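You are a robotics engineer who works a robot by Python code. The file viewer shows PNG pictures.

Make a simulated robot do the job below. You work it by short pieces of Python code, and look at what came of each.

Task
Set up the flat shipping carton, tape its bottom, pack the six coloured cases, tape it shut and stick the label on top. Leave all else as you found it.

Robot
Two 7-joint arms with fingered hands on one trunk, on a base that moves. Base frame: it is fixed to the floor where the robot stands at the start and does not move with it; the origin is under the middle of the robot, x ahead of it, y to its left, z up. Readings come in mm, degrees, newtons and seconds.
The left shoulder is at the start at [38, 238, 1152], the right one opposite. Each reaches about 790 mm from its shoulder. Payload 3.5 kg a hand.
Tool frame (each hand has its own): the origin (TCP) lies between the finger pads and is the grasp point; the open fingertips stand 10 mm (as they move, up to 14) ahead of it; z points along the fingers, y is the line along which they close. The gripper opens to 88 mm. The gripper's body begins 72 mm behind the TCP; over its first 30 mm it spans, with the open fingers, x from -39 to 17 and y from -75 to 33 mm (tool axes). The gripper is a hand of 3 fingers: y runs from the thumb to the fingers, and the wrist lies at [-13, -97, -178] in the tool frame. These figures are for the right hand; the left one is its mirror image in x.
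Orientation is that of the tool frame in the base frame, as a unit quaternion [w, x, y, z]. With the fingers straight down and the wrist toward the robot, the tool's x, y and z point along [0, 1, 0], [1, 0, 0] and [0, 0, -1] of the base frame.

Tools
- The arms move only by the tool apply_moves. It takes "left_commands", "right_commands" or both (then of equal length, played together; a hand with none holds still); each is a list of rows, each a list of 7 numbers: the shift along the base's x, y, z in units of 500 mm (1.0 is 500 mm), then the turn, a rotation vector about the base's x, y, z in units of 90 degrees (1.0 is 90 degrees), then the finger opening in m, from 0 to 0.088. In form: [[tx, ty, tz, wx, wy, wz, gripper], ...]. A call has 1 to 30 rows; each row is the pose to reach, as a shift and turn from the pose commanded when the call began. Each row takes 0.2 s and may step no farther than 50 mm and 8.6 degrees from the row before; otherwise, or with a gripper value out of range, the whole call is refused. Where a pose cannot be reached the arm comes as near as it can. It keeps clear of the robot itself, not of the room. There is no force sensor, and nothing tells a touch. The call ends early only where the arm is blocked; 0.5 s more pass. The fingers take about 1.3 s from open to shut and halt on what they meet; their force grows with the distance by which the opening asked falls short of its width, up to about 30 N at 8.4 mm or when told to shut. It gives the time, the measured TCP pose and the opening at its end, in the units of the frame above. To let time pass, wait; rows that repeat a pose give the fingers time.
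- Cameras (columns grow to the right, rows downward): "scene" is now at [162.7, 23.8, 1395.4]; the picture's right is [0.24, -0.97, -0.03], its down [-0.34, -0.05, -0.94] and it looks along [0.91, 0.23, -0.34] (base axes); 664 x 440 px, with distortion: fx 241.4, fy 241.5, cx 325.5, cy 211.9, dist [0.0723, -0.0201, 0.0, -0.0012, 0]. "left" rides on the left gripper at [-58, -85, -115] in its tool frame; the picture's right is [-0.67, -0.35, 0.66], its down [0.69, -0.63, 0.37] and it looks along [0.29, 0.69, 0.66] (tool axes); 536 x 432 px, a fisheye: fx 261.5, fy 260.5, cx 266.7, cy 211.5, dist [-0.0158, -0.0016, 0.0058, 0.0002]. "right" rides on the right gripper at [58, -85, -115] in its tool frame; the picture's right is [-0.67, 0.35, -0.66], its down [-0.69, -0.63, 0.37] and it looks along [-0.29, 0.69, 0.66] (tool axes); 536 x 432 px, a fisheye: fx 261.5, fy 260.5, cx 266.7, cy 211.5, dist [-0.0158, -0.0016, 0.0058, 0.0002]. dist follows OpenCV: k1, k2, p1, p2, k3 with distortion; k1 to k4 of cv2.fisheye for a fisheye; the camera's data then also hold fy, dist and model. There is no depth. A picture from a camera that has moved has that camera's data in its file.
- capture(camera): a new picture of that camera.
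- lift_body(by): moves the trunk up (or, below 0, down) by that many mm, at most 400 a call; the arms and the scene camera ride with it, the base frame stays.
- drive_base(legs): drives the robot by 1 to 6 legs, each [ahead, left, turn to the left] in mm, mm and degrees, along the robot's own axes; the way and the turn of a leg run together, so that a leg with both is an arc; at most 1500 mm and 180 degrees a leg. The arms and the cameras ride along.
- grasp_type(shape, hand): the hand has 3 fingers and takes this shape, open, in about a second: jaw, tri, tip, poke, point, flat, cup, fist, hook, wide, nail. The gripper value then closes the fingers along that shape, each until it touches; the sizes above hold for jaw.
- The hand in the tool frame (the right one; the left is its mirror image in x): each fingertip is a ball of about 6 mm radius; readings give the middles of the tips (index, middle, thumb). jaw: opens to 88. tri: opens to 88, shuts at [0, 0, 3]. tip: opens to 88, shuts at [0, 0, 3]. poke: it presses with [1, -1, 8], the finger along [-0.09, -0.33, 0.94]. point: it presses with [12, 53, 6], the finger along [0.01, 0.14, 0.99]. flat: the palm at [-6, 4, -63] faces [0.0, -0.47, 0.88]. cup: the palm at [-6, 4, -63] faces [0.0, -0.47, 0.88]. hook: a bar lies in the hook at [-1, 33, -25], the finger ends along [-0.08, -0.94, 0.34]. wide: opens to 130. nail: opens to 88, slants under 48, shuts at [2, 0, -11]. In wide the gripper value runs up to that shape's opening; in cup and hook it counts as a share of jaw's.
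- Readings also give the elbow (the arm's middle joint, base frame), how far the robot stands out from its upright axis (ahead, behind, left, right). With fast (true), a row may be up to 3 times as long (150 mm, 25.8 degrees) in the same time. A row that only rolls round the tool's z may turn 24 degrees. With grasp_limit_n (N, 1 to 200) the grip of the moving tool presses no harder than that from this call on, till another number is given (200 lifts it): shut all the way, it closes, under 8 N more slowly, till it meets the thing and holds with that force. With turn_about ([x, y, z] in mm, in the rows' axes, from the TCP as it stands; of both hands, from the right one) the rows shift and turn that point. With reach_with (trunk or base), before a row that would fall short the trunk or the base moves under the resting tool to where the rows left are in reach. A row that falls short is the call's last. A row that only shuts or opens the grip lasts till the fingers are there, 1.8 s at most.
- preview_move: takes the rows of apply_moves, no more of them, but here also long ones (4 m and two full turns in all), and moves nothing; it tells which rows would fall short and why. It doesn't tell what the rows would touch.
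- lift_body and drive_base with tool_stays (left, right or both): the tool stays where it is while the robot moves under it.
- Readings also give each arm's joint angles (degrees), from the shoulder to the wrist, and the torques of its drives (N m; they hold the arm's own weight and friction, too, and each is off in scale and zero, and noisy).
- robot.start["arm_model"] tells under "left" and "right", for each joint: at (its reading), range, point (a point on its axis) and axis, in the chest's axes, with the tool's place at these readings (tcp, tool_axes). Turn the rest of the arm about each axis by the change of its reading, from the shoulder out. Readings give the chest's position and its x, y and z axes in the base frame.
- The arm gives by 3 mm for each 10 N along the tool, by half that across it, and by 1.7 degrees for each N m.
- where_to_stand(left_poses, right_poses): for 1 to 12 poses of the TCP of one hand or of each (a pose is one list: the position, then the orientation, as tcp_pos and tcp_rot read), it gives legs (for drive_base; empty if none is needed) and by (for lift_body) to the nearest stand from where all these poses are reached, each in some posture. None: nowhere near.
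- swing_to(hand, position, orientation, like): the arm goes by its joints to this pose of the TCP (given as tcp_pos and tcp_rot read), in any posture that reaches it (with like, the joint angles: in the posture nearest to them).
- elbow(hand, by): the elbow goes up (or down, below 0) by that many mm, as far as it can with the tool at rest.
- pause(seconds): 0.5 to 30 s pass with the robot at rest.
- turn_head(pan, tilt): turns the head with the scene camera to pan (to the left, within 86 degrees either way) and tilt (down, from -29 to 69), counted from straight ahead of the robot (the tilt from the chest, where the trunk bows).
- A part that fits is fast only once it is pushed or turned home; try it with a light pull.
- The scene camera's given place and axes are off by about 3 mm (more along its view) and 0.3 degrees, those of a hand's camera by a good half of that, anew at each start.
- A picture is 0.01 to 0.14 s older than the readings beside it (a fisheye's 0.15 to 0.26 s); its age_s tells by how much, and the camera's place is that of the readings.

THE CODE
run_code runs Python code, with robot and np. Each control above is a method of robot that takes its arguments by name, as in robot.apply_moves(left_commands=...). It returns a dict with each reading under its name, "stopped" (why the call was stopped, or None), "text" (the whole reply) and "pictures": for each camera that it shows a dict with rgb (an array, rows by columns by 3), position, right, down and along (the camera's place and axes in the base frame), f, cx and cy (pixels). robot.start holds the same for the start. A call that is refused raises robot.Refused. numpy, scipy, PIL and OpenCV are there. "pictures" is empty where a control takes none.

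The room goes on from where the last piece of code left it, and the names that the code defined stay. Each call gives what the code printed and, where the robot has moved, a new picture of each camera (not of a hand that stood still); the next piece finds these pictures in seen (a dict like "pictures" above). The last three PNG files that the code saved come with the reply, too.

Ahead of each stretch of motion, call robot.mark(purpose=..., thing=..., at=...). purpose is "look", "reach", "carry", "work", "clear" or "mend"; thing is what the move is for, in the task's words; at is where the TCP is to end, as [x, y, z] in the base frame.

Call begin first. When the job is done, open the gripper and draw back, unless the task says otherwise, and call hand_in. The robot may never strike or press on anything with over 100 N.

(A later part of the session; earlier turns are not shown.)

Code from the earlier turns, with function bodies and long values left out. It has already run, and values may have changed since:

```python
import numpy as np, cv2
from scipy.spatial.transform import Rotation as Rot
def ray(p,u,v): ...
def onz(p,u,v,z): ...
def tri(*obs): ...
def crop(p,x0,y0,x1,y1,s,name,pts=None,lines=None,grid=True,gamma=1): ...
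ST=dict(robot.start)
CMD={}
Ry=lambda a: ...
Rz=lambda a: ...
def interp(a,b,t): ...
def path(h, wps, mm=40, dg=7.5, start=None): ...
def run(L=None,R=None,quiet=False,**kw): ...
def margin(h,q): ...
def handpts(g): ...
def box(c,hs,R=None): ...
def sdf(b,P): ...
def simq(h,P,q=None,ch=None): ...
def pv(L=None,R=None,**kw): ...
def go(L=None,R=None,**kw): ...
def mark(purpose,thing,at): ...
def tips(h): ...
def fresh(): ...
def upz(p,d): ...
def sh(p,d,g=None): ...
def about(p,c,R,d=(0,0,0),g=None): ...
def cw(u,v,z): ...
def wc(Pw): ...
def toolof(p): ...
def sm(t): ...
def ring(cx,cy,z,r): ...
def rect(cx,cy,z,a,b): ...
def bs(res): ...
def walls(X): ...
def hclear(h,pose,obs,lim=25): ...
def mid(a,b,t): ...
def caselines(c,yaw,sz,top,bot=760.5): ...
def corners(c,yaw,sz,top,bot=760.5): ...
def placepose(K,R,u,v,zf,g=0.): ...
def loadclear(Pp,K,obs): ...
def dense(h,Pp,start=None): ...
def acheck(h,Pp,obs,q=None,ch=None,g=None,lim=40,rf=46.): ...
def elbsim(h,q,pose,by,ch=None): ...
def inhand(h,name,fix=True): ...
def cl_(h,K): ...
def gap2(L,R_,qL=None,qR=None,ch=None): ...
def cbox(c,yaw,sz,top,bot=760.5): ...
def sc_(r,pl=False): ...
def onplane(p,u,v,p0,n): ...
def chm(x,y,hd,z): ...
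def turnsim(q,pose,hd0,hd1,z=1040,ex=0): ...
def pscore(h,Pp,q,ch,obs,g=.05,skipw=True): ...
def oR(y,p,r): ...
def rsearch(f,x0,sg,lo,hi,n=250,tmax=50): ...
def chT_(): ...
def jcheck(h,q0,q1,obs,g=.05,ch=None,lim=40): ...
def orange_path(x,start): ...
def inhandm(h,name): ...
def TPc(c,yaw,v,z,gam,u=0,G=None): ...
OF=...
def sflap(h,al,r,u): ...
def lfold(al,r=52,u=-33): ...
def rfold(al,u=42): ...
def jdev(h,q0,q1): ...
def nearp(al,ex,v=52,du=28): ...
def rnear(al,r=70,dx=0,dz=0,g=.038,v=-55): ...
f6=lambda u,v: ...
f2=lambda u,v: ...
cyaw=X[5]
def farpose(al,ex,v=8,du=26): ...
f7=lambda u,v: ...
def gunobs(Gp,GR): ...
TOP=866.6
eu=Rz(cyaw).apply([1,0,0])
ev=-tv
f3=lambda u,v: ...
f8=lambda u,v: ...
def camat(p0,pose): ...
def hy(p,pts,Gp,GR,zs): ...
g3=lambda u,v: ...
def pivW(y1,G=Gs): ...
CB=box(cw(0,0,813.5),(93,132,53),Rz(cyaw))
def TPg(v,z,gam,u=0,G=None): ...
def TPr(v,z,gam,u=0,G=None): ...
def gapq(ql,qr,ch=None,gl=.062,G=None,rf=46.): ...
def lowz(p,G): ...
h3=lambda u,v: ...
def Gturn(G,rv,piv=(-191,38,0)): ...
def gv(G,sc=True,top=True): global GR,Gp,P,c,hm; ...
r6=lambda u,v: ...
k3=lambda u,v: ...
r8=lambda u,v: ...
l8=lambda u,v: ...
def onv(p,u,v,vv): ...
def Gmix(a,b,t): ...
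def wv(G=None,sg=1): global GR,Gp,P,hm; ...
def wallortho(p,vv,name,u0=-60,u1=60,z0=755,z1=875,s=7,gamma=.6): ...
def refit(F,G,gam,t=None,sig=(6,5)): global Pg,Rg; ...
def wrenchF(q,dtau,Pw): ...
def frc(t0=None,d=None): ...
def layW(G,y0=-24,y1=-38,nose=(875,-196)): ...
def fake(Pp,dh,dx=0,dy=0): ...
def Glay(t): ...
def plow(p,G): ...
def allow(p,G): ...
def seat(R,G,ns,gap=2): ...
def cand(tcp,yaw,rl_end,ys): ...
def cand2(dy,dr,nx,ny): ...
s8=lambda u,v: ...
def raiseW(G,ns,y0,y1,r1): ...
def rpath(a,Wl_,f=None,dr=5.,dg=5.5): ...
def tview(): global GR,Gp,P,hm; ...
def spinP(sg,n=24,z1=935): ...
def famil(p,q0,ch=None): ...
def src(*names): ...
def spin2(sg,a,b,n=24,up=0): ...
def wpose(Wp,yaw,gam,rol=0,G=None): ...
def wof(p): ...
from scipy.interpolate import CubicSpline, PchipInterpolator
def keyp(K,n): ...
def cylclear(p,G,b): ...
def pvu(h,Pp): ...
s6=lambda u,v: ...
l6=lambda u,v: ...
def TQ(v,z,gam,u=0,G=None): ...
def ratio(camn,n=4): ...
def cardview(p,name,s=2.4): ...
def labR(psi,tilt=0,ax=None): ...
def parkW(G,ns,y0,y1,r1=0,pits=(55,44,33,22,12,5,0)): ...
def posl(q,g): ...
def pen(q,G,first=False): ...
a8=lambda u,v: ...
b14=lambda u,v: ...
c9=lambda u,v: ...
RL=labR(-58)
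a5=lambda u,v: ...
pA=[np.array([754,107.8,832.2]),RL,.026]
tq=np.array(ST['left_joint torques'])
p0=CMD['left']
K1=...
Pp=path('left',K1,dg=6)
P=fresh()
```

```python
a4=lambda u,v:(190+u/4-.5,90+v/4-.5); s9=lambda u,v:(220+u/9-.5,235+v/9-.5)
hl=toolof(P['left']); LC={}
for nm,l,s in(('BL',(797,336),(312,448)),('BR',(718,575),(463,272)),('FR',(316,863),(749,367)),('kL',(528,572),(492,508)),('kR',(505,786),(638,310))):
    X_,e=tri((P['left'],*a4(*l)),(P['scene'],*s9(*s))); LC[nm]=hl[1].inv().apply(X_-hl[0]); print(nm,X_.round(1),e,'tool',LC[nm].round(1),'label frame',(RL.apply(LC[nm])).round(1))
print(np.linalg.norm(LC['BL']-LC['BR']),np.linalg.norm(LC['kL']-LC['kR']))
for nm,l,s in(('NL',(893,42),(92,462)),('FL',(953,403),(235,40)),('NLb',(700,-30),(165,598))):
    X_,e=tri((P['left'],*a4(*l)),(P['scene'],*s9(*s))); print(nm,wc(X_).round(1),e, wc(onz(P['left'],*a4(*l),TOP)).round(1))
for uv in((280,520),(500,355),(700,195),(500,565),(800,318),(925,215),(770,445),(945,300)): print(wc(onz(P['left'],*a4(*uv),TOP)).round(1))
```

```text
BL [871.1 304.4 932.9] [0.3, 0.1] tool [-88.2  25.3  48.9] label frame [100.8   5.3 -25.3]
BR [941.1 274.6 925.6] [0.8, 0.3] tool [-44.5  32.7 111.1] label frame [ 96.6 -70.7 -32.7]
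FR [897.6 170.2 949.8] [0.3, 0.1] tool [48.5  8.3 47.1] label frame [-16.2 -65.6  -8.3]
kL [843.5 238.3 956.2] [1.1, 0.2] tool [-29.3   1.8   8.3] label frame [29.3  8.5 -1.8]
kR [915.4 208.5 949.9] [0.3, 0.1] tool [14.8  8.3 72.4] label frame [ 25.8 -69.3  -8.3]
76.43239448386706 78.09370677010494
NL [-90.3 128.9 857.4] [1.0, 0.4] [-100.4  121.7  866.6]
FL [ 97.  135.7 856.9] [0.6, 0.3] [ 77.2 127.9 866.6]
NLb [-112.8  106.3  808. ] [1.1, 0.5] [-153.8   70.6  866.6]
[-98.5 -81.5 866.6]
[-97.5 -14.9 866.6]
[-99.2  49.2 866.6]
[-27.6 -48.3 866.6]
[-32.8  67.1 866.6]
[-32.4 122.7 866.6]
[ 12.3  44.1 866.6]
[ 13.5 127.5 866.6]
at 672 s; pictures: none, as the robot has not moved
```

```python
def ontool(p,uv,hl,x):
    o,d=ray(p,*uv); o=hl[1].inv().apply(o-hl[0]); d=hl[1].inv().apply(d); return (o+d*(x-o[0])/d[0])
for uv in((40,328),(150,410),(240,485),(320,565),(365,610),(290,650),(200,560),(120,500),(50,465)): print(uv,ontool(P['left'],a4(*uv),hl,-6).round(1))
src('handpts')
```

```text
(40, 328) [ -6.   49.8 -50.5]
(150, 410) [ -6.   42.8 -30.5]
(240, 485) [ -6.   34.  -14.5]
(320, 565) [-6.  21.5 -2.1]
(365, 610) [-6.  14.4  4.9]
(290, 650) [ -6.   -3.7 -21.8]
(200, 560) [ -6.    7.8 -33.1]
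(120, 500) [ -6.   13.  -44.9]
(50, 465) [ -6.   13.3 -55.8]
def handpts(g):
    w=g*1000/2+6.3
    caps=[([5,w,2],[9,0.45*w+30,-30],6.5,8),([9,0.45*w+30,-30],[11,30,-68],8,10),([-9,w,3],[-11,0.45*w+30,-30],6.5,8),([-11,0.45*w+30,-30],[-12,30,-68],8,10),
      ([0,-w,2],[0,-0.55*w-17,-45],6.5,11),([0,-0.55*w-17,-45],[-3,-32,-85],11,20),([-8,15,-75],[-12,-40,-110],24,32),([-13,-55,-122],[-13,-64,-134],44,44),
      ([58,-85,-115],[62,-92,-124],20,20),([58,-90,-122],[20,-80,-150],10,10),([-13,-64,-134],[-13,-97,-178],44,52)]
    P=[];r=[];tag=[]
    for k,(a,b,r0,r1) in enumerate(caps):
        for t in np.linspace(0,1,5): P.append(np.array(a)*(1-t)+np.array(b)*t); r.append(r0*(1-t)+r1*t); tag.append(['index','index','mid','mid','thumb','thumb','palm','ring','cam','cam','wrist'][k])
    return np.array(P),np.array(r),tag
at 672 s; pictures: none, as the robot has not moved
```

```python
def frame(a,b):
    a=a/np.linalg.norm(a); b=b-a*(a@b); b/=np.linalg.norm(b); return np.stack([a,b,np.cross(a,b)],1)
wv_=((LC['kL']-LC['kR'])+(LC['BL']-LC['BR']))/2; ch_=LC['BR']-LC['FR']; mid_=(LC['BR']+LC['FR'])/2
def labpose(phi,u=-9,v=-4,z=864.5,pit=0,yaw=.6,g=0.):
    Rw=Rz(cyaw+yaw); a=Rw.apply([0,np.cos(np.radians(pit)),np.sin(np.radians(pit))]); b=Rw.apply([-np.cos(np.radians(phi)),0,np.sin(np.radians(phi))])
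    R=Rot.from_matrix(frame(a,b)@frame(ch_,wv_).T); return [cw(u,v,z)-R.apply(mid_),R,g]
CBt=box(cw(0,0,812.5),(93,134,52.5),Rz(cyaw))
def fclear(p,g):
    Pn,rn,tg=handpts(g); Pn=Pn*[-1,1,1]; fine=np.vstack([np.linspace(Pn[0],Pn[4],20),np.linspace(Pn[10],Pn[14],20),Pn[5:10],Pn[15:20]]); rr=np.r_[np.linspace(6.5,8,20),np.linspace(6.5,8,20),rn[5:10],rn[15:20]]
    return round(float((sdf(CBt,p[0]+p[1].apply(fine))-rr).min()),1)
for phi in(16,20,24,28,32):
    p=labpose(phi); Pp=path('left',[upz(p,25),p]); Q,E=simq('left',Pp); print(phi,wc(p[0]).round(1),fclear(p,0),fclear(p,.012),Q[-1].round(),round(margin('left',Q[-1])),wof(p).round(),pv(L=Pp)[:40].split('\n')[0])
```

```text
16 [-71.5 -51.2 887.8] -11.8 -13.1 [  37.    8.  -72.   63.   27. -112.  -46.] 31 [791. 114. 991.] every row is in reach
20 [-69.8 -51.2 892.1] -8.7 -9.7 [  38.    8.  -70.   64.   32. -114.  -49.] 31 [ 800.  114. 1005.] every row is in reach
24 [-67.7 -51.2 896.3] -4.3 -6.0 [  38.    9.  -68.   65.   36. -116.  -52.] 32 [ 810.  114. 1018.] every row is in reach
28 [-65.3 -51.2 900.4] 0.8 -1.0 [  39.    9.  -66.   65.   40. -118.  -55.] 32 [ 821.  115. 1030.] every row is in reach
32 [-62.7 -51.1 904.2] 6.4 4.4 [  40.    9.  -64.   65.   44. -120.  -58.] 32 [ 833.  115. 1041.] every row is in reach
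at 672 s; pictures: scene
```

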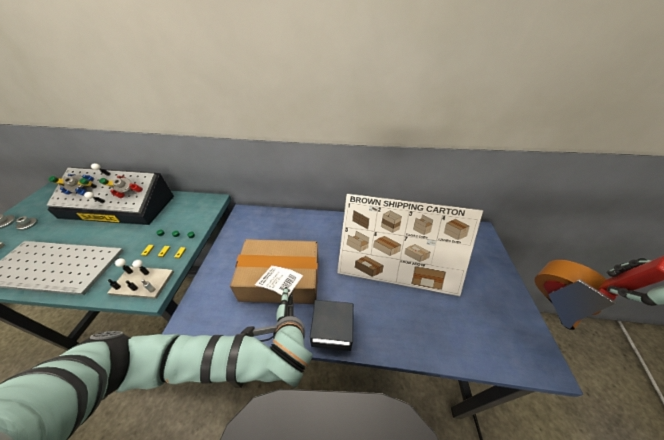

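```python
xl=LC['kR']-LC['FR']; Fl=frame(wv_,xl); Fl=np.stack([Fl[:,1],Fl[:,0],np.cross(Fl[:,1],Fl[:,0])],1)
for k in LC: print(k,(Fl.T@LC[k]).round(1))
def lab2(beta,u,v,h,phi=0,yaw=.6,g=0.):
    b=np.radians(beta); M=np.stack([[0,np.cos(b),-np.sin(b)],[-1,0,0],np.cross([0,np.cos(b),-np.sin(b)],[-1,0,0])],1)
    R=Rz(cyaw+yaw)*Ry(phi)*Rot.from_matrix(M@Fl.T); return [cw(u,v,864.5+h),R,g]
for a_ in((18,-76,-35,50),(30,-76,-38,38),(40,-76,-40,30),(45,-76,-39,32)):
    p=lab2(*a_); Pp=path('left',[lab2(10,-80,-38,80),p]); Q,E=simq('left',Pp); print(a_,fclear(p,0),fclear(p,.014),Q[-1].round(),round(margin('left',Q[-1])),(p[0]+p[1].apply([13,-97,-178])).round(),(p[0]+p[1].apply([-58,-85,-115])).round(),pv(L=Pp)[:60].split('\n')[0], {k:wc(p[0]+p[1].apply(LC[k])).round().tolist() for k in('BL','BR','FR')})
```

```text
BL [100.3   7.9 -26.4]
BR [ 99.9 -68.5 -26.9]
FR [-13.  -66.8  -2.3]
kL [28.8  9.7 -2.8]
kR [ 29.2 -68.4  -2.3]
(18, -76, -35, 50) 13.2 10.4 [ 31.  24. -68.  90.  18. -97. -30.] 47 [ 775.  158. 1029.] [784. 244. 990.] every row is in reach {'BL': [-85.0, 52.0, 858.0], 'BR': [-8.0, 52.0, 858.0], 'FR': [-9.0, -47.0, 916.0]}
(30, -76, -38, 38) 7.1 4.5 [ 31.  28. -68.  92.  16. -85. -27.] 51 [ 774.  180. 1032.] [784. 257. 975.] every row is in reach {'BL': [-85.0, 36.0, 829.0], 'BR': [-8.0, 36.0, 829.0], 'FR': [-9.0, -50.0, 907.0]}
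(40, -76, -40, 30) 4.2 1.4 [ 30.  31. -67.  94.  15. -74. -25.] 50 [ 773.  202. 1031.] [783. 267. 962.] every row is in reach {'BL': [-85.0, 20.0, 810.0], 'BR': [-8.0, 20.0, 810.0], 'FR': [-9.0, -51.0, 901.0]}
(45, -76, -39, 32) 8.1 5.5 [ 29.  33. -66.  96.  14. -69. -24.] 48 [ 773.  215. 1035.] [783. 274. 961.] every row is in reach {'BL': [-84.0, 13.0, 807.0], 'BR': [-8.0, 13.0, 807.0], 'FR': [-9.0, -49.0, 904.0]}
at 672 s; pictures: scene
```

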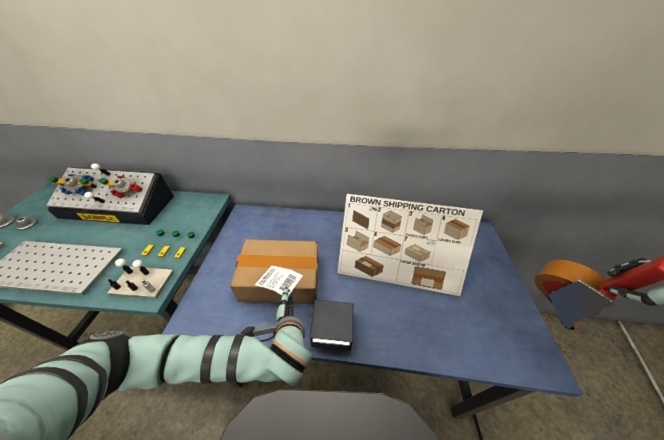

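```python
hv_=lab2(14,-77,-40,64); mark('carry','label',lab2(42,-76,-40,30)[0])
Pp=path('left',[hv_],mm=16,dg=5)
r=go(L=Pp); print(ST['left_fingertips'])
def lview():
    global P,hl
    P=fresh(); hl=toolof(P['left']); print('tcp',wc(hl[0]).round(1))
    T_=[[cw(u,v,864.5) for u,v in((-85.5,53),(-8.5,53),(-8.5,-61),(-85.5,-61),(-85.5,53))]]
    crop(P['left'],210,110,470,350,4,'/tmp/a.png',gamma=.8,lines=T_)
    crop(P['scene'],225,232,325,312,11,'/tmp/b.png',gamma=.9,lines=T_)
lview()
```

```text
left pos [918.7 240.7 929. ] err [0.7 2.8 0.5] [ 0.1 -0.1  0. ] w 0.0 q [  31.7   23.3  -68.1   91.5   19.4 -104.2  -30.4] elbow [ 642.1  399.  1103.6]
base [474.2, 73.5, 2.3] chest [444.0, 69.6, 1340.5] t 673.4
[[-5.7, 1.2, 3.7], [9.5, 2.7, 3.3], [2.0, -5.8, 1.9]]
tcp [-76.9 -37.2 931.9]
at 673 s; pictures: scene, left, a.png, b.png
```

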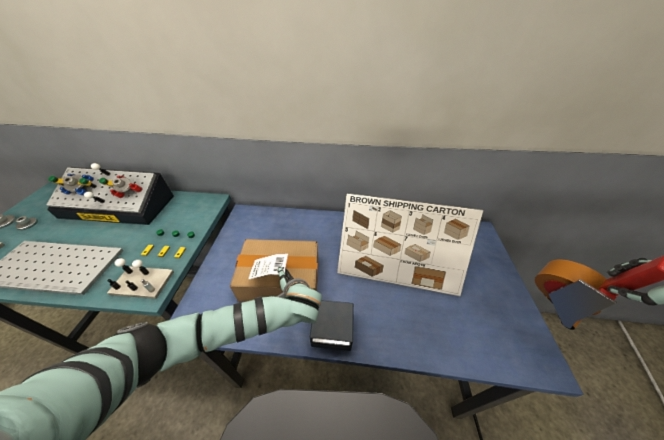

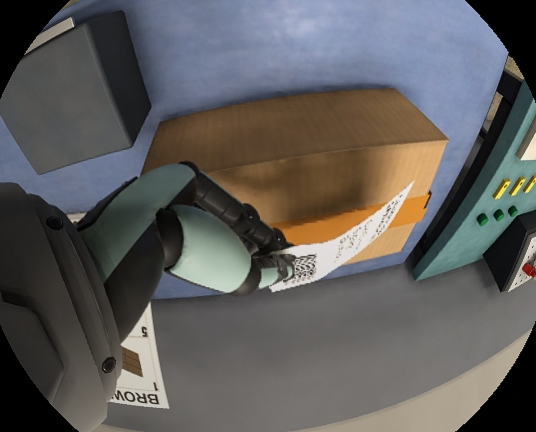

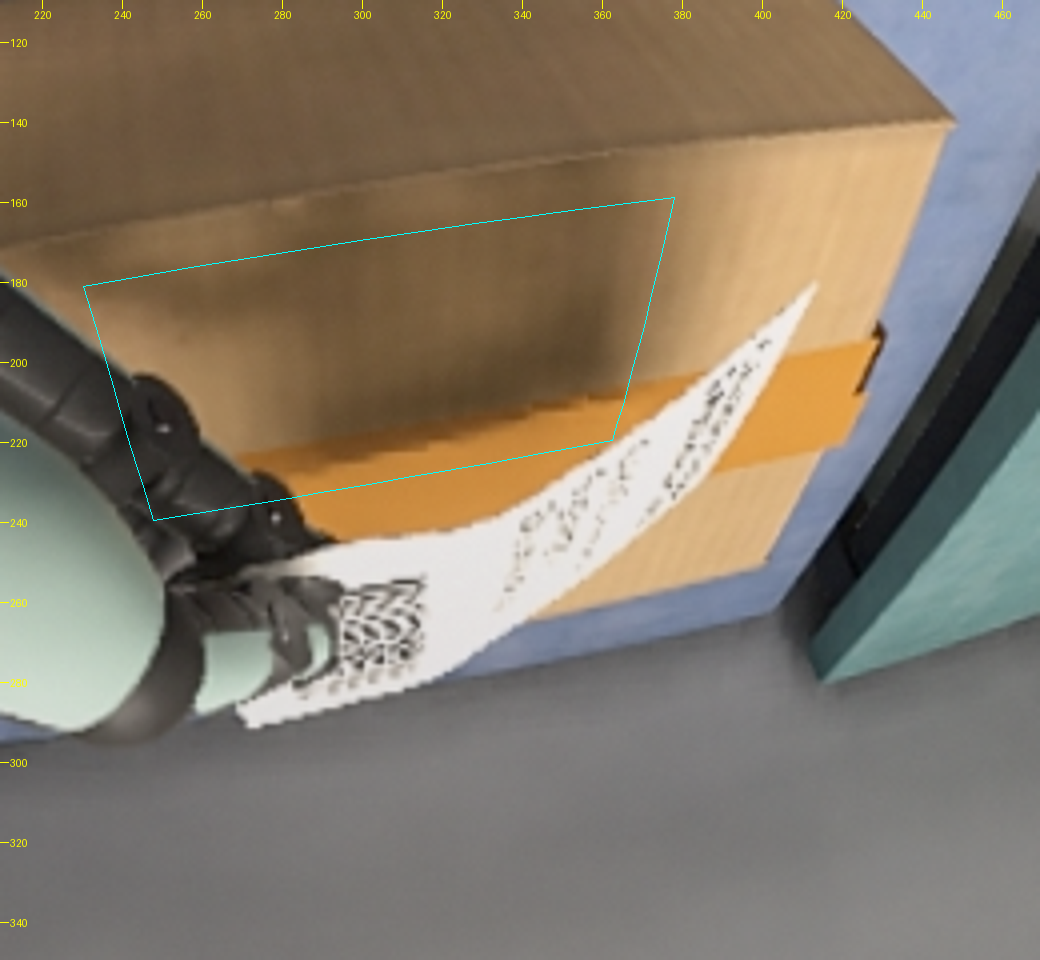

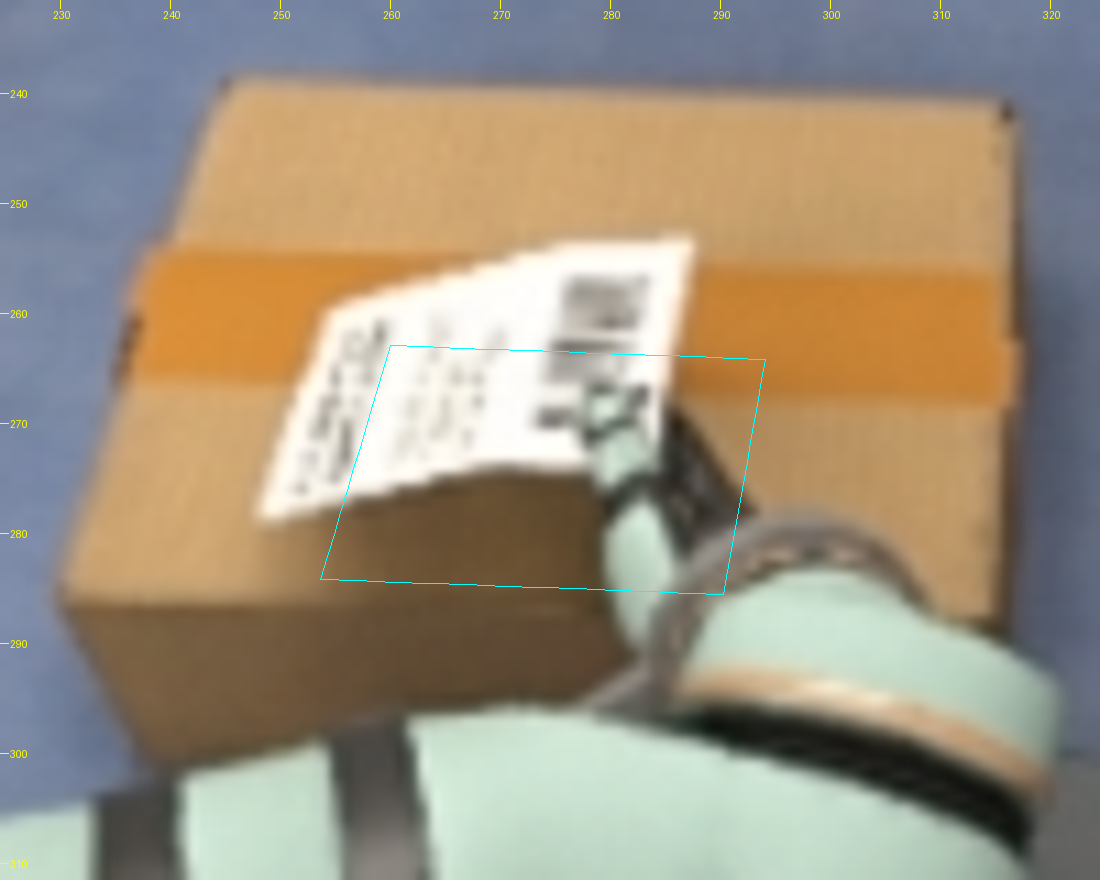

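```python
a4=lambda u,v:(210+u/4-.5,110+v/4-.5); s11=lambda u,v:(225+u/11-.5,232+v/11-.5)
LC0=dict(LC)
def lmeas(D):
    for nm,(l,s) in D.items():
        X_,e=tri((P['left'],*a4(*l)),(P['scene'],*s11(*s))); LC[nm]=hl[1].inv().apply(X_-hl[0]); print(nm,wc(X_).round(1),e,'label frame',(Fl.T@LC[nm]).round(1))
lmeas(dict(BL=((818,281),(257,521)),BR=((692,490),(326,310)),FR=((248,728),(696,234)),kL=((470,526),(495,466)),kR=((440,678),(565,241))))
print(tri((P['left'],*a4(955,122)),(P['scene'],*s11(57,598))), wc(tri((P['left'],*a4(955,122)),(P['scene'],*s11(57,598)))[0]))
for uv in((100,232),(500,166),(800,136),(260,454),(700,371),(860,340),(720,472),(840,443)): print(wc(onz(P['left'],*a4(*uv),864.5)).round(1))
```

```text
BL [-88.4  65.4 896.3] [3.8, 1.0] label frame [108.3  10.5  -9.6]
BR [ -9.1  67.9 883.5] [0.6, 0.2] label frame [113.  -68.8 -21.9]
FR [ -2.6 -45.5 918.4] [0.7, 0.2] label frame [ -5.6 -74.2 -15.5]
kL [-85.7  -7.  927.9] [0.7, 0.1] label frame [30.3  8.4  3.5]
kR [ -3.5  -4.9 914.5] [1.6, 0.4] label frame [ 34.8 -73.7  -9.5]
(array([897.7, 404.2, 860.6]), [2.0, 0.7]) [-93.6 126.7 860.6]
[-97.3 -55.7 864.5]
[-98.5  15.4 864.5]
[-98.1  79.5 864.5]
[-27.4 -33.9 864.5]
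[-30.   72.1 864.5]
[-30.8 120.3 864.5]
[ 16.6  91.1 864.5]
[ 15.3 132.2 864.5]
at 673 s; pictures: none, as the robot has not moved
```

```python
Fl0=Fl.copy(); Fl=Fl0@Rot.from_rotvec(np.radians([7,-5.5,.5])).as_matrix()
for k in LC: print(k,(Fl.T@LC[k]).round(1))
tp=lab2(17,-77,-43,47)
print({k:wc(tp[0]+[0,3,1.5]+tp[1].apply(LC[k])).round().tolist() for k in LC},fclear(tp,0))
Pp=path('left',[upz(tp,9)+[6],tp+[4.5]],dg=3.5)
r=go(L=Pp); print(ST['left_fingertips']); lview()
```

```text
BL [106.9   7.7 -21. ]
BR [110.2 -72.6 -24. ]
FR [ -7.3 -75.4  -5.7]
kL [30.5  8.4 -0.5]
kR [ 33.5 -74.8  -3.7]
{'BL': [-86.0, 56.0, 862.0], 'BR': [-5.0, 59.0, 858.0], 'FR': [-1.0, -48.0, 910.0], 'kL': [-86.0, -11.0, 904.0], 'kR': [-2.0, -8.0, 900.0]} 7.9
left pos [919.7 238.6 912.4] err [1.6 3.7 0.9] [ 0.1 -0.3 -0.1] w 0.0 q [ 30.5  23.9 -70.6  89.1   9.4 -94.4 -21.6] elbow [ 639.7  401.3 1102.2]
base [474.2, 73.5, 2.3] chest [443.2, 69.8, 1340.6] t 675.0
[[-5.7, 1.2, 3.7], [10.0, 3.7, 3.3], [0.9, -6.0, 1.1]]
tcp [-76.3 -40.4 914.8]
at 675 s; pictures: scene, left, a.png, b.png
```

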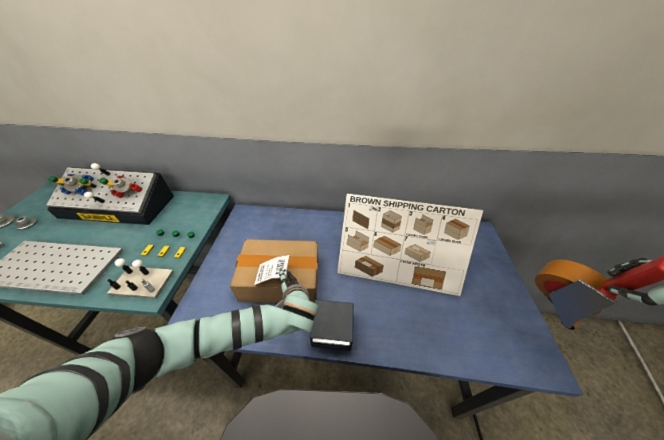

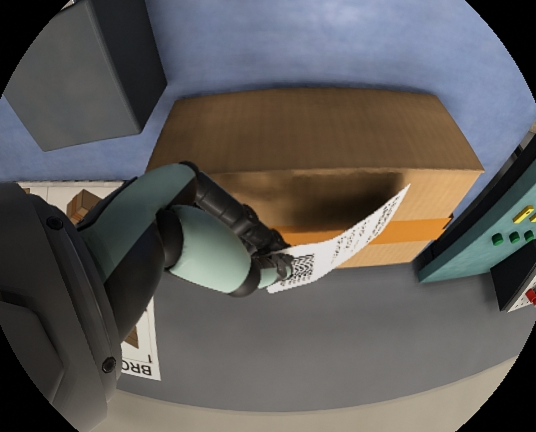

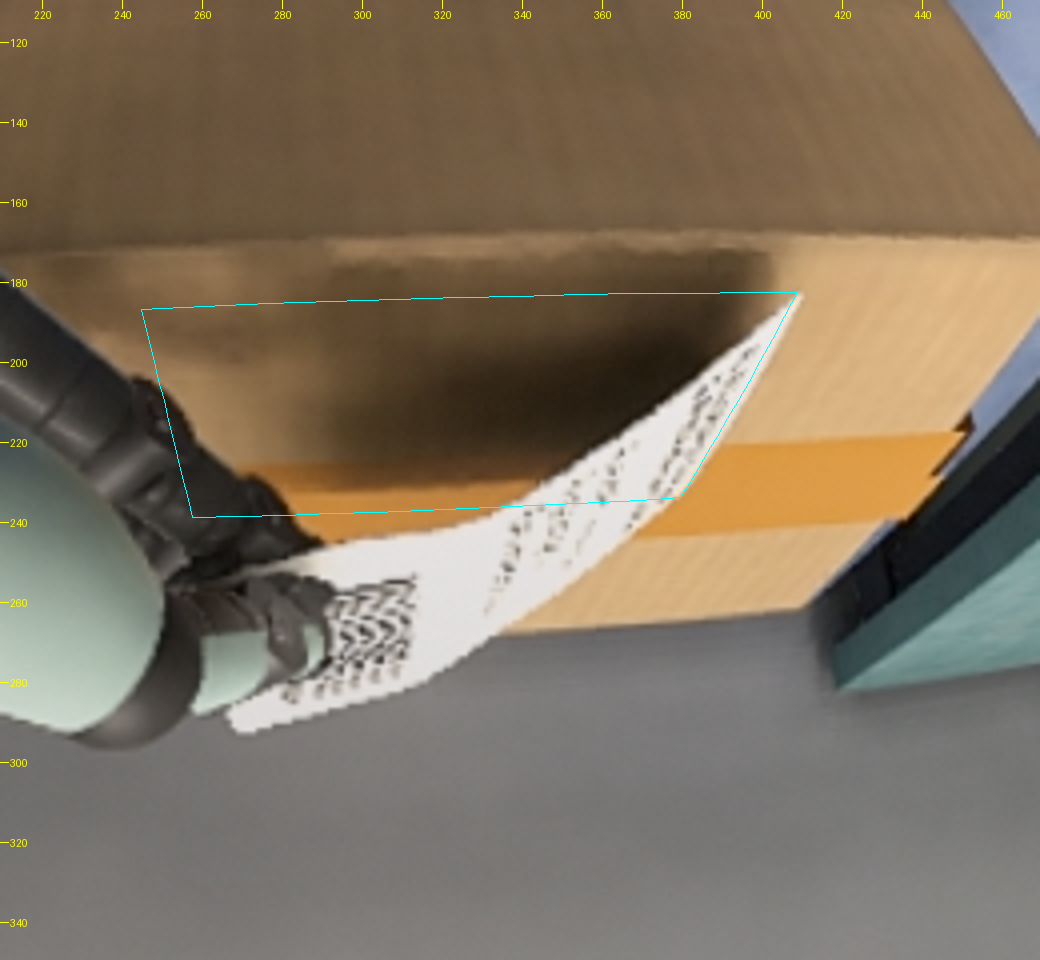

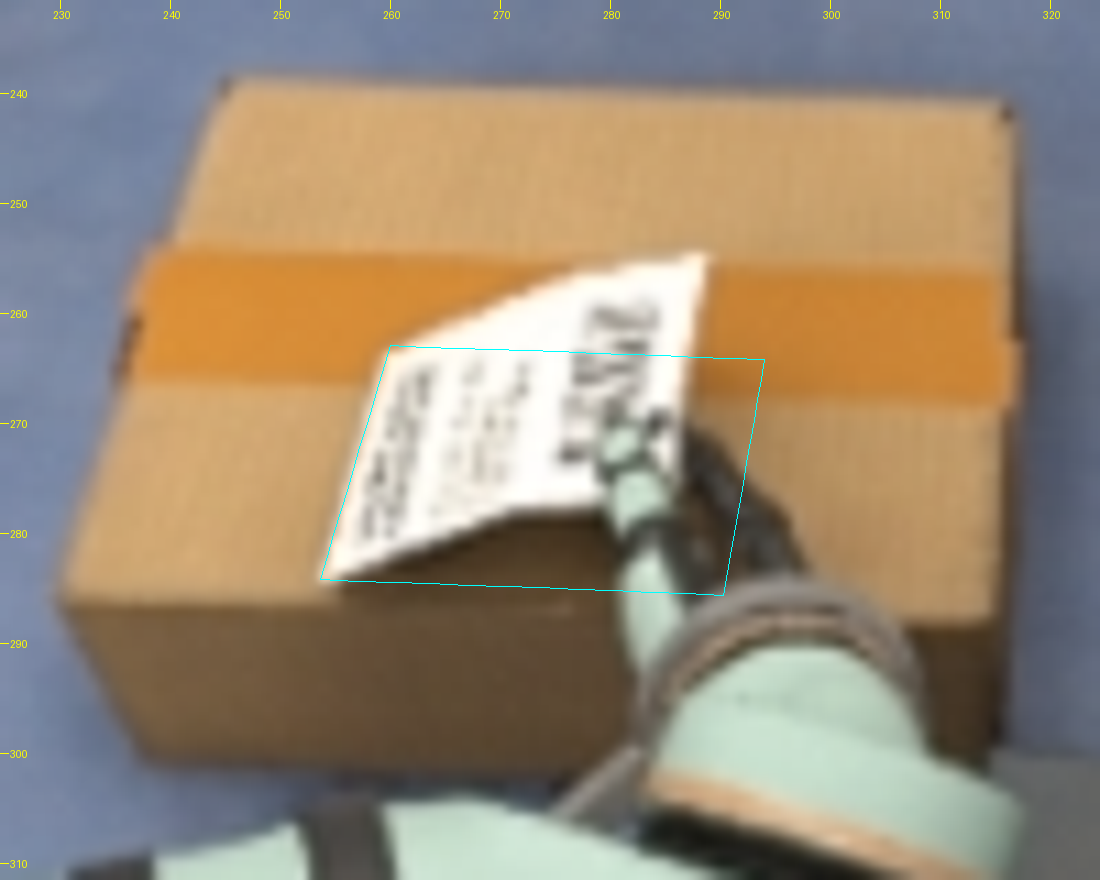

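```python
mark('work','label',lab2(42,-77,-42,28)[0])
W_=[lab2(24,-77,-44,39),lab2(33,-77,-43.5,32.5),lab2(42,-77,-42,28)]; print([fclear(sh(p,[1,3,1.5]),0) for p in W_],fclear(sh(W_[-1],[1,3,1.5]),.012))
r=go(L=path('left',W_,mm=6,dg=4.6)); print(ST['left_fingertips']); lview()
```

```text
[4.3, 2.6, 3.2] 1.4
left pos [919.5 238.8 894.6] err [1.4 2.9 2.1] [-0.3 -0.1  0.4] w 0.0 q [ 28.1  31.9 -68.5  94.6   5.  -71.2 -12.4] elbow [ 623.7  445.7 1111.2]
base [474.2, 73.5, 2.3] chest [443.6, 70.4, 1340.5] t 676.7
[[-5.7, 1.2, 3.7], [9.7, 4.1, 3.3], [0.9, -6.0, 1.1]]
tcp [-75.4 -38.9 895.5]
at 677 s; pictures: scene, left, a.png, b.png
```

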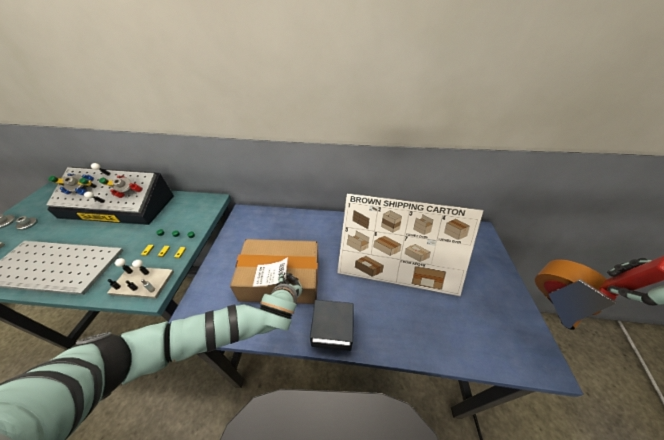

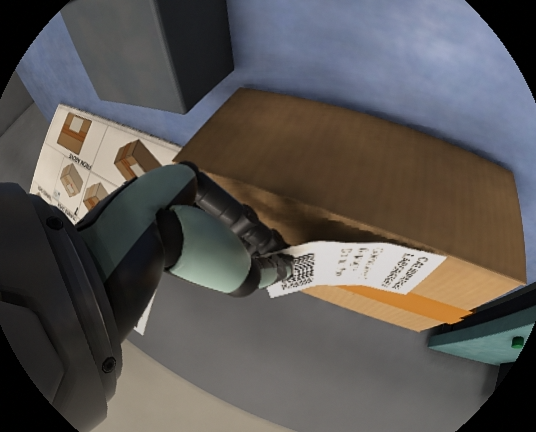

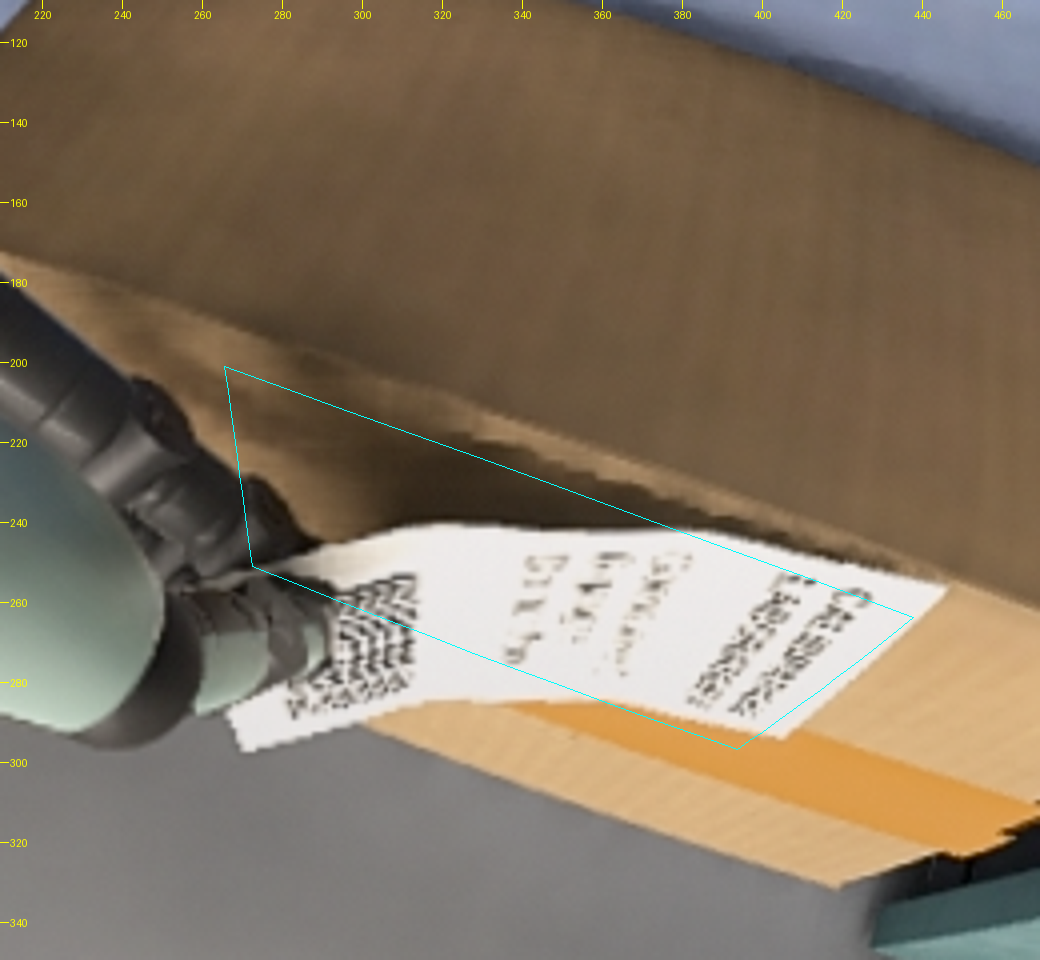

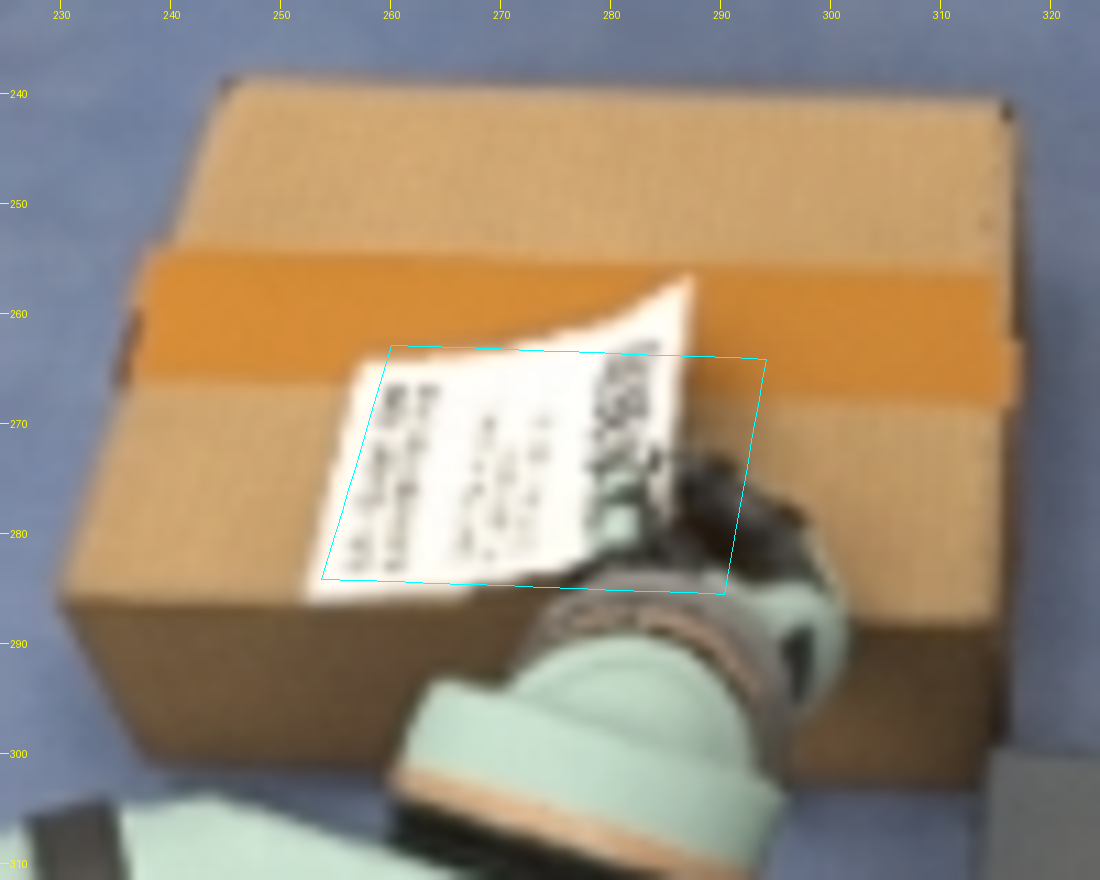

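```python
def lpos(D):
    for nm,(l,s) in D.items():
        X_,e=tri((P['left'],*a4(*l)),(P['scene'],*s11(*s))); print(nm,wc(X_).round(1),e,'scene',wc(onz(P['scene'],*s11(*s),864)).round(1),'left',wc(onz(P['left'],*a4(*l),861.5)).round(1))
lpos(dict(BL=((951,588),(304,602)),BR=((783,738),(360,362)),k2L=((735,532),(468,597)),FR=((244,752),(695,272))))
print('edge',[wc(onz(P['left'],*a4(*uv),861.5)).round(1).tolist() for uv in((500,412),(800,523),(1000,598))])
p0=CMD['left']; p1=about(p0,p0[0],Rz(-2.5),eu*4+ev*-3.5+[0,0,1.])
r=go(L=path('left',[p1],mm=3,dg=2)); print(ST['left_fingertips']); lview()
```

```text
BL [-90.   57.3 860. ] [0.6, 0.2] scene [-92.3  56.2 864. ] left [-92.3  55.6 861.5]
BR [-11.6  62.3 859.9] [0.5, 0.2] scene [-14.3  61.2 864. ] left [-15.8  60.3 861.5]
k2L [-87.7  16.  861.9] [7.2, 1.4] scene [-89.   10.9 864. ] left [-85.7  20.8 861.5]
FR [ -5.3 -44.1 903. ] [1.3, 0.3] scene [ 22.4 -34.  864. ] left [211.6 -79.5 861.5]
edge [[-94.4, -18.6, 861.5], [-94.1, 28.1, 861.5], [-94.5, 63.5, 861.5]]
left pos [924.8 235.7 893.2] err [ 2.7  3.2 -0.3] [ 0.1 -0.   0.1] w 0.0 q [ 30.1  33.1 -70.6  94.4   5.3 -68.5 -13.2] elbow [ 633.   450.2 1120.5]
base [474.2, 73.5, 2.3] chest [443.9, 70.2, 1340.2] t 677.6
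[[-5.7, 1.2, 3.7], [9.7, 4.1, 3.3], [0.9, -6.0, 1.1]]
tcp [-71.8 -41.9 896.1]
at 678 s; pictures: scene, left, a.png, b.png
```

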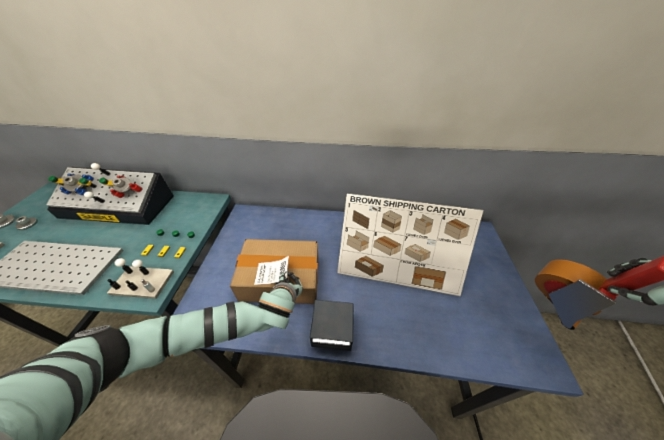

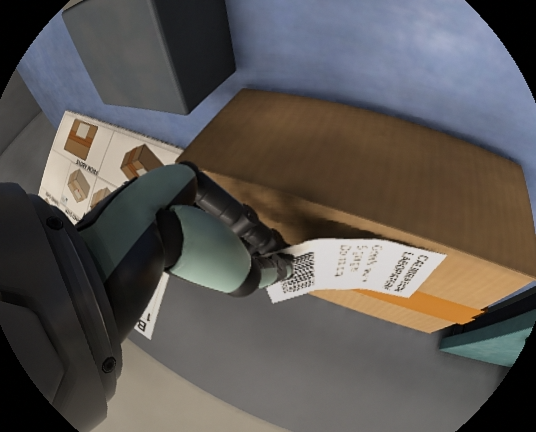

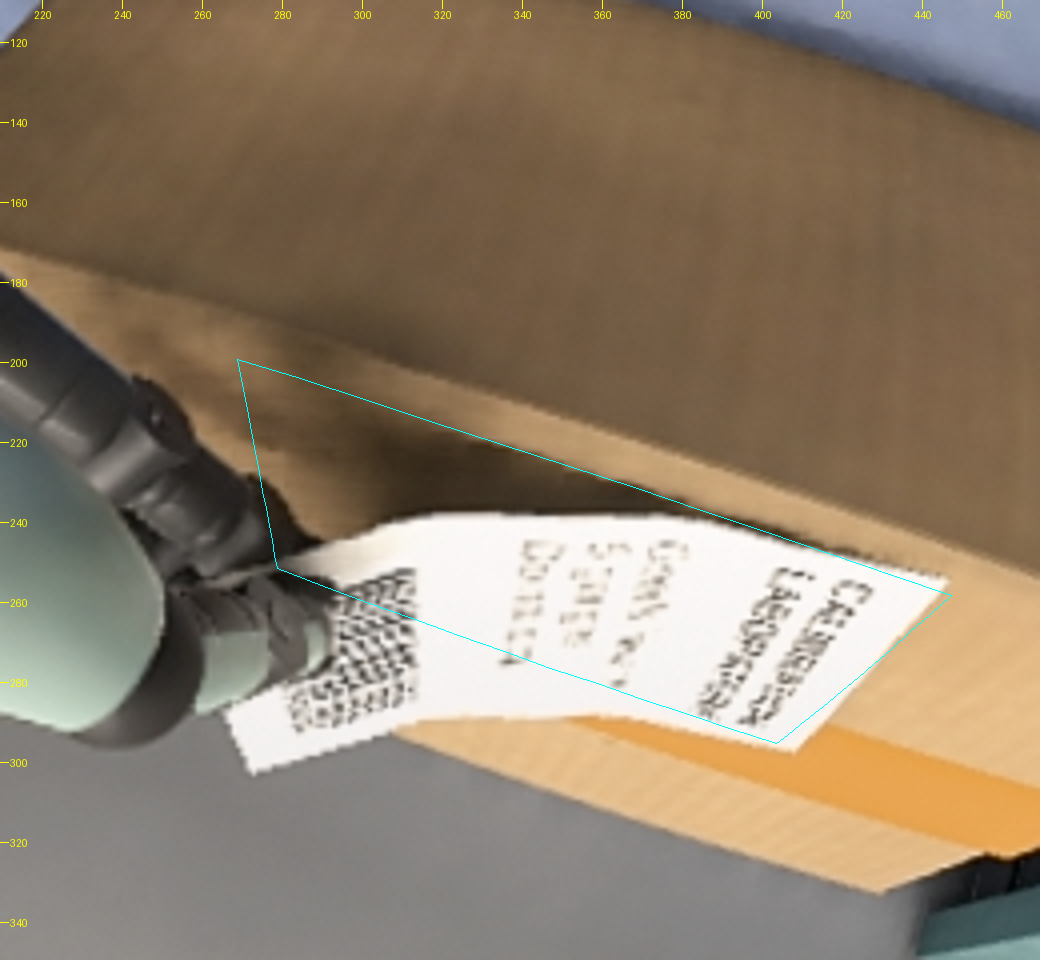

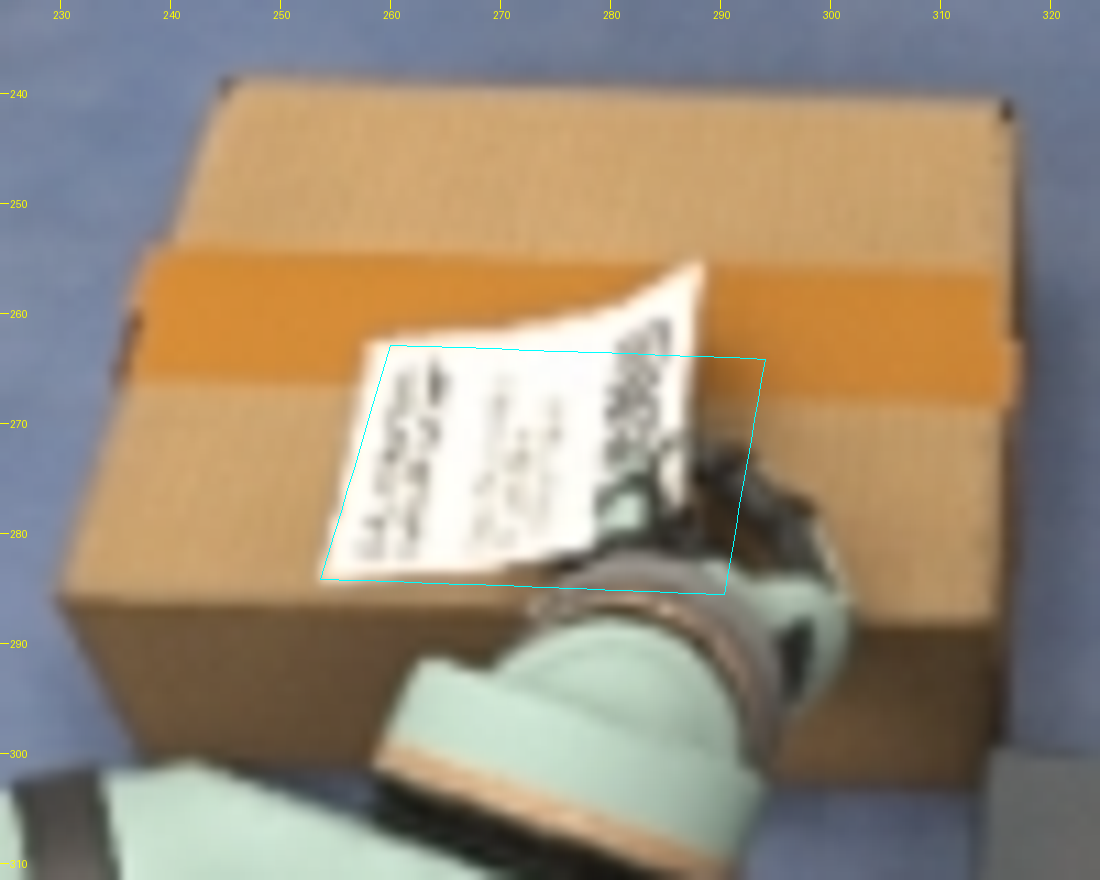

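```python
lpos(dict(BL=((948,578),(320,580)),BR=((794,752),(366,341)),FR=((251,774),(704,260))))
print(wc(tips('left')).round(1))
Rc=Rz(cyaw); a_=np.radians(21); yT=Rc.apply([0,-np.cos(a_),np.sin(a_)]); zT=Rc.apply([.72,0,-.69]); zT=zT-yT*(yT@zT); zT/=np.linalg.norm(zT)
RF=Rot.from_matrix(np.stack([np.cross(yT,zT),yT,zT],1)); R0=CMD['left'][1]; print(np.degrees((RF*R0.inv()).as_rotvec()).round())
OFFL=np.array([1.5,3.,1.5])
def ltips(p): w=p[2]*500+6.3; return p[0]+OFFL+p[1].apply([[-5,w,3],[9,w,3],[0,-w,2.5]])
def rollp(t,g,ix):
    R=interp([np.zeros(3),R0,0],[np.zeros(3),RF,0],t)[1]; w=g*500+6.3; return [cw(*ix)-OFFL-R.apply([-5,w,3]),R,g]
print(wc(ltips(CMD['left'])).round(1))
i0=wc(ltips(CMD['left'])[0])
KR=np.array([[0,0,*i0],[.1,.008,i0[0],i0[1]-.5,i0[2]],[.35,.018,i0[0],i0[1]-2,i0[2]+1],[.7,.029,i0[0]+1,i0[1]-3.5,i0[2]+3],[1,.034,i0[0]+2,i0[1]-4,889.]])
fK=PchipInterpolator(KR[:,0],KR[:,1:]); Pp=[rollp(t,fK(t)[0],fK(t)[1:]) for t in np.linspace(0,1,13)[1:]]
for p in Pp: print(wc(ltips(p)).round(1).tolist(),fclear(sh(p,OFFL),p[2]))
acheck('left',Pp,{'table':OF['table'],'disp':OF['disp'],'carton':CBt},lim=100); print(pv(L=Pp))
```

```text
BL [-83.4  53.9 860.4] [1.2, 0.2] scene [-85.5  53.4 864. ] left [-85.   52.3 861.5]
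BR [ -7.4  59.3 864.8] [1.6, 0.4] scene [ -7.   61.2 864. ] left [  0.8  60.4 861.5]
FR [ -4.1 -46.9 907.6] [1.0, 0.2] scene [ 26.9 -36.2 864. ] left [259.2 -98.  861.5]
[[-70.  -38.7 887.4]
 [-61.6 -48.5 896.2]
 [-70.  -37.9 897.4]]
[-64.  10.  -9.]
[[-70.4 -43.3 886.5]
 [-63.  -50.1 896.2]
 [-70.5 -36.7 898.4]]
[[-70.4, -43.7, 886.5], [-62.9, -49.7, 896.7], [-71.4, -30.6, 901.9]] 8.0
[[-70.4, -44.2, 886.6], [-62.8, -49.3, 897.2], [-71.6, -26.0, 902.9]] 12.2
[[-70.4, -44.7, 887.0], [-62.7, -49.0, 897.9], [-71.5, -22.2, 903.0]] 15.9
[[-70.4, -45.2, 887.4], [-62.6, -48.5, 898.5], [-71.2, -18.7, 902.3]] 16.4
[[-70.4, -45.6, 887.9], [-62.4, -48.0, 899.1], [-70.8, -15.0, 901.1]] 16.9
[[-70.1, -46.0, 888.5], [-62.0, -47.5, 899.8], [-70.2, -11.5, 899.4]] 17.6
[[-69.8, -46.4, 889.1], [-61.5, -47.0, 900.3], [-69.4, -8.3, 897.0]] 18.2
[[-69.5, -46.7, 889.5], [-61.0, -46.3, 900.6], [-68.6, -5.8, 893.8]] 18.6
[[-69.3, -46.9, 889.5], [-60.6, -45.6, 900.4], [-67.8, -4.0, 889.9]] 18.6
[[-69.0, -47.1, 889.5], [-60.1, -45.0, 900.1], [-67.0, -2.7, 885.5]] 18.6
[[-68.7, -47.2, 889.3], [-59.6, -44.2, 899.5], [-66.2, -2.2, 880.9]] 18.4
[[-68.4, -47.3, 889.0], [-59.1, -43.5, 898.7], [-65.5, -2.3, 876.1]] 18.1
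left n 12 err 0.0 margin 46 qend [ 22.  43. -58.  76.  -6.  25. -10.] elb [ 591.  497. 1133.] {'disp': (60, 'index', 0), 'carton': (3, 'thumb', 11)}
every row is in reach
left fingertips at the last pose, as now bent (base frame): [[926.0, 252.0, 881.0], [936.0, 254.0, 892.0], [929.0, 261.0, 883.0]]
at 678 s; pictures: scene
```

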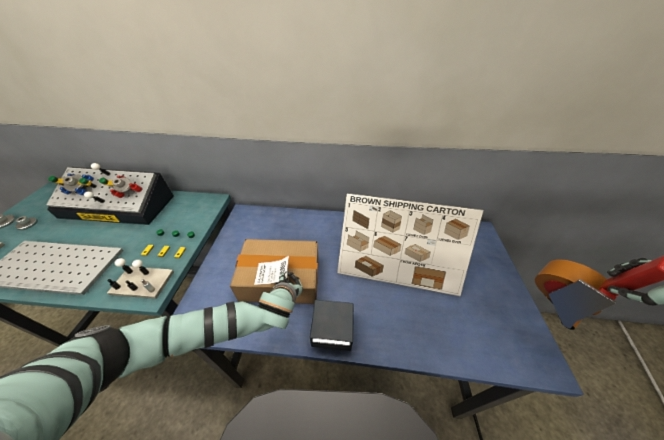

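```python
KR=np.array([[0,0,*i0],[.1,.008,i0[0],i0[1]-.5,i0[2]],[.35,.019,i0[0],i0[1]-3,i0[2]-2],[.7,.031,i0[0]+1,i0[1]-6.5,883.5],[1,.037,i0[0]+2,i0[1]-9,886.]])
fK=PchipInterpolator(KR[:,0],KR[:,1:]); Pp=[rollp(t,fK(t)[0],fK(t)[1:]) for t in np.linspace(0,1,13)[1:]]
print(wc(ltips(Pp[-1])).round(1).tolist(),[fclear(sh(p,OFFL),p[2]) for p in Pp])
mark('work','label',Pp[-1][0])
r=go(L=Pp[:7]); print(wc(tips('left')).round(1).tolist()); lview()
```

```text
[[-68.4, -52.3, 886.0], [-59.1, -48.5, 895.7], [-65.5, -4.5, 872.0]] [8.0, 11.8, 14.3, 13.6, 13.3, 13.0, 12.7, 12.6, 12.7, 13.2, 14.1, 15.1]
left pos [923.1 250.4 890.6] err [0.2 4.5 0.8] [0.  0.2 0.4] w 29.6 q [ 25.3  46.1 -63.8  93.6  -1.3 -17.9  -7.8] elbow [ 600.1  511.4 1148.2]
base [474.2, 73.5, 2.3] chest [443.2, 72.1, 1340.7] t 679.4
[[-71.1, -46.2, 882.7], [-63.4, -50.0, 894.0], [-71.5, -6.3, 891.2]]
tcp [-70.4 -26.  892.1]
at 679 s; pictures: scene, left, a.png, b.png
```

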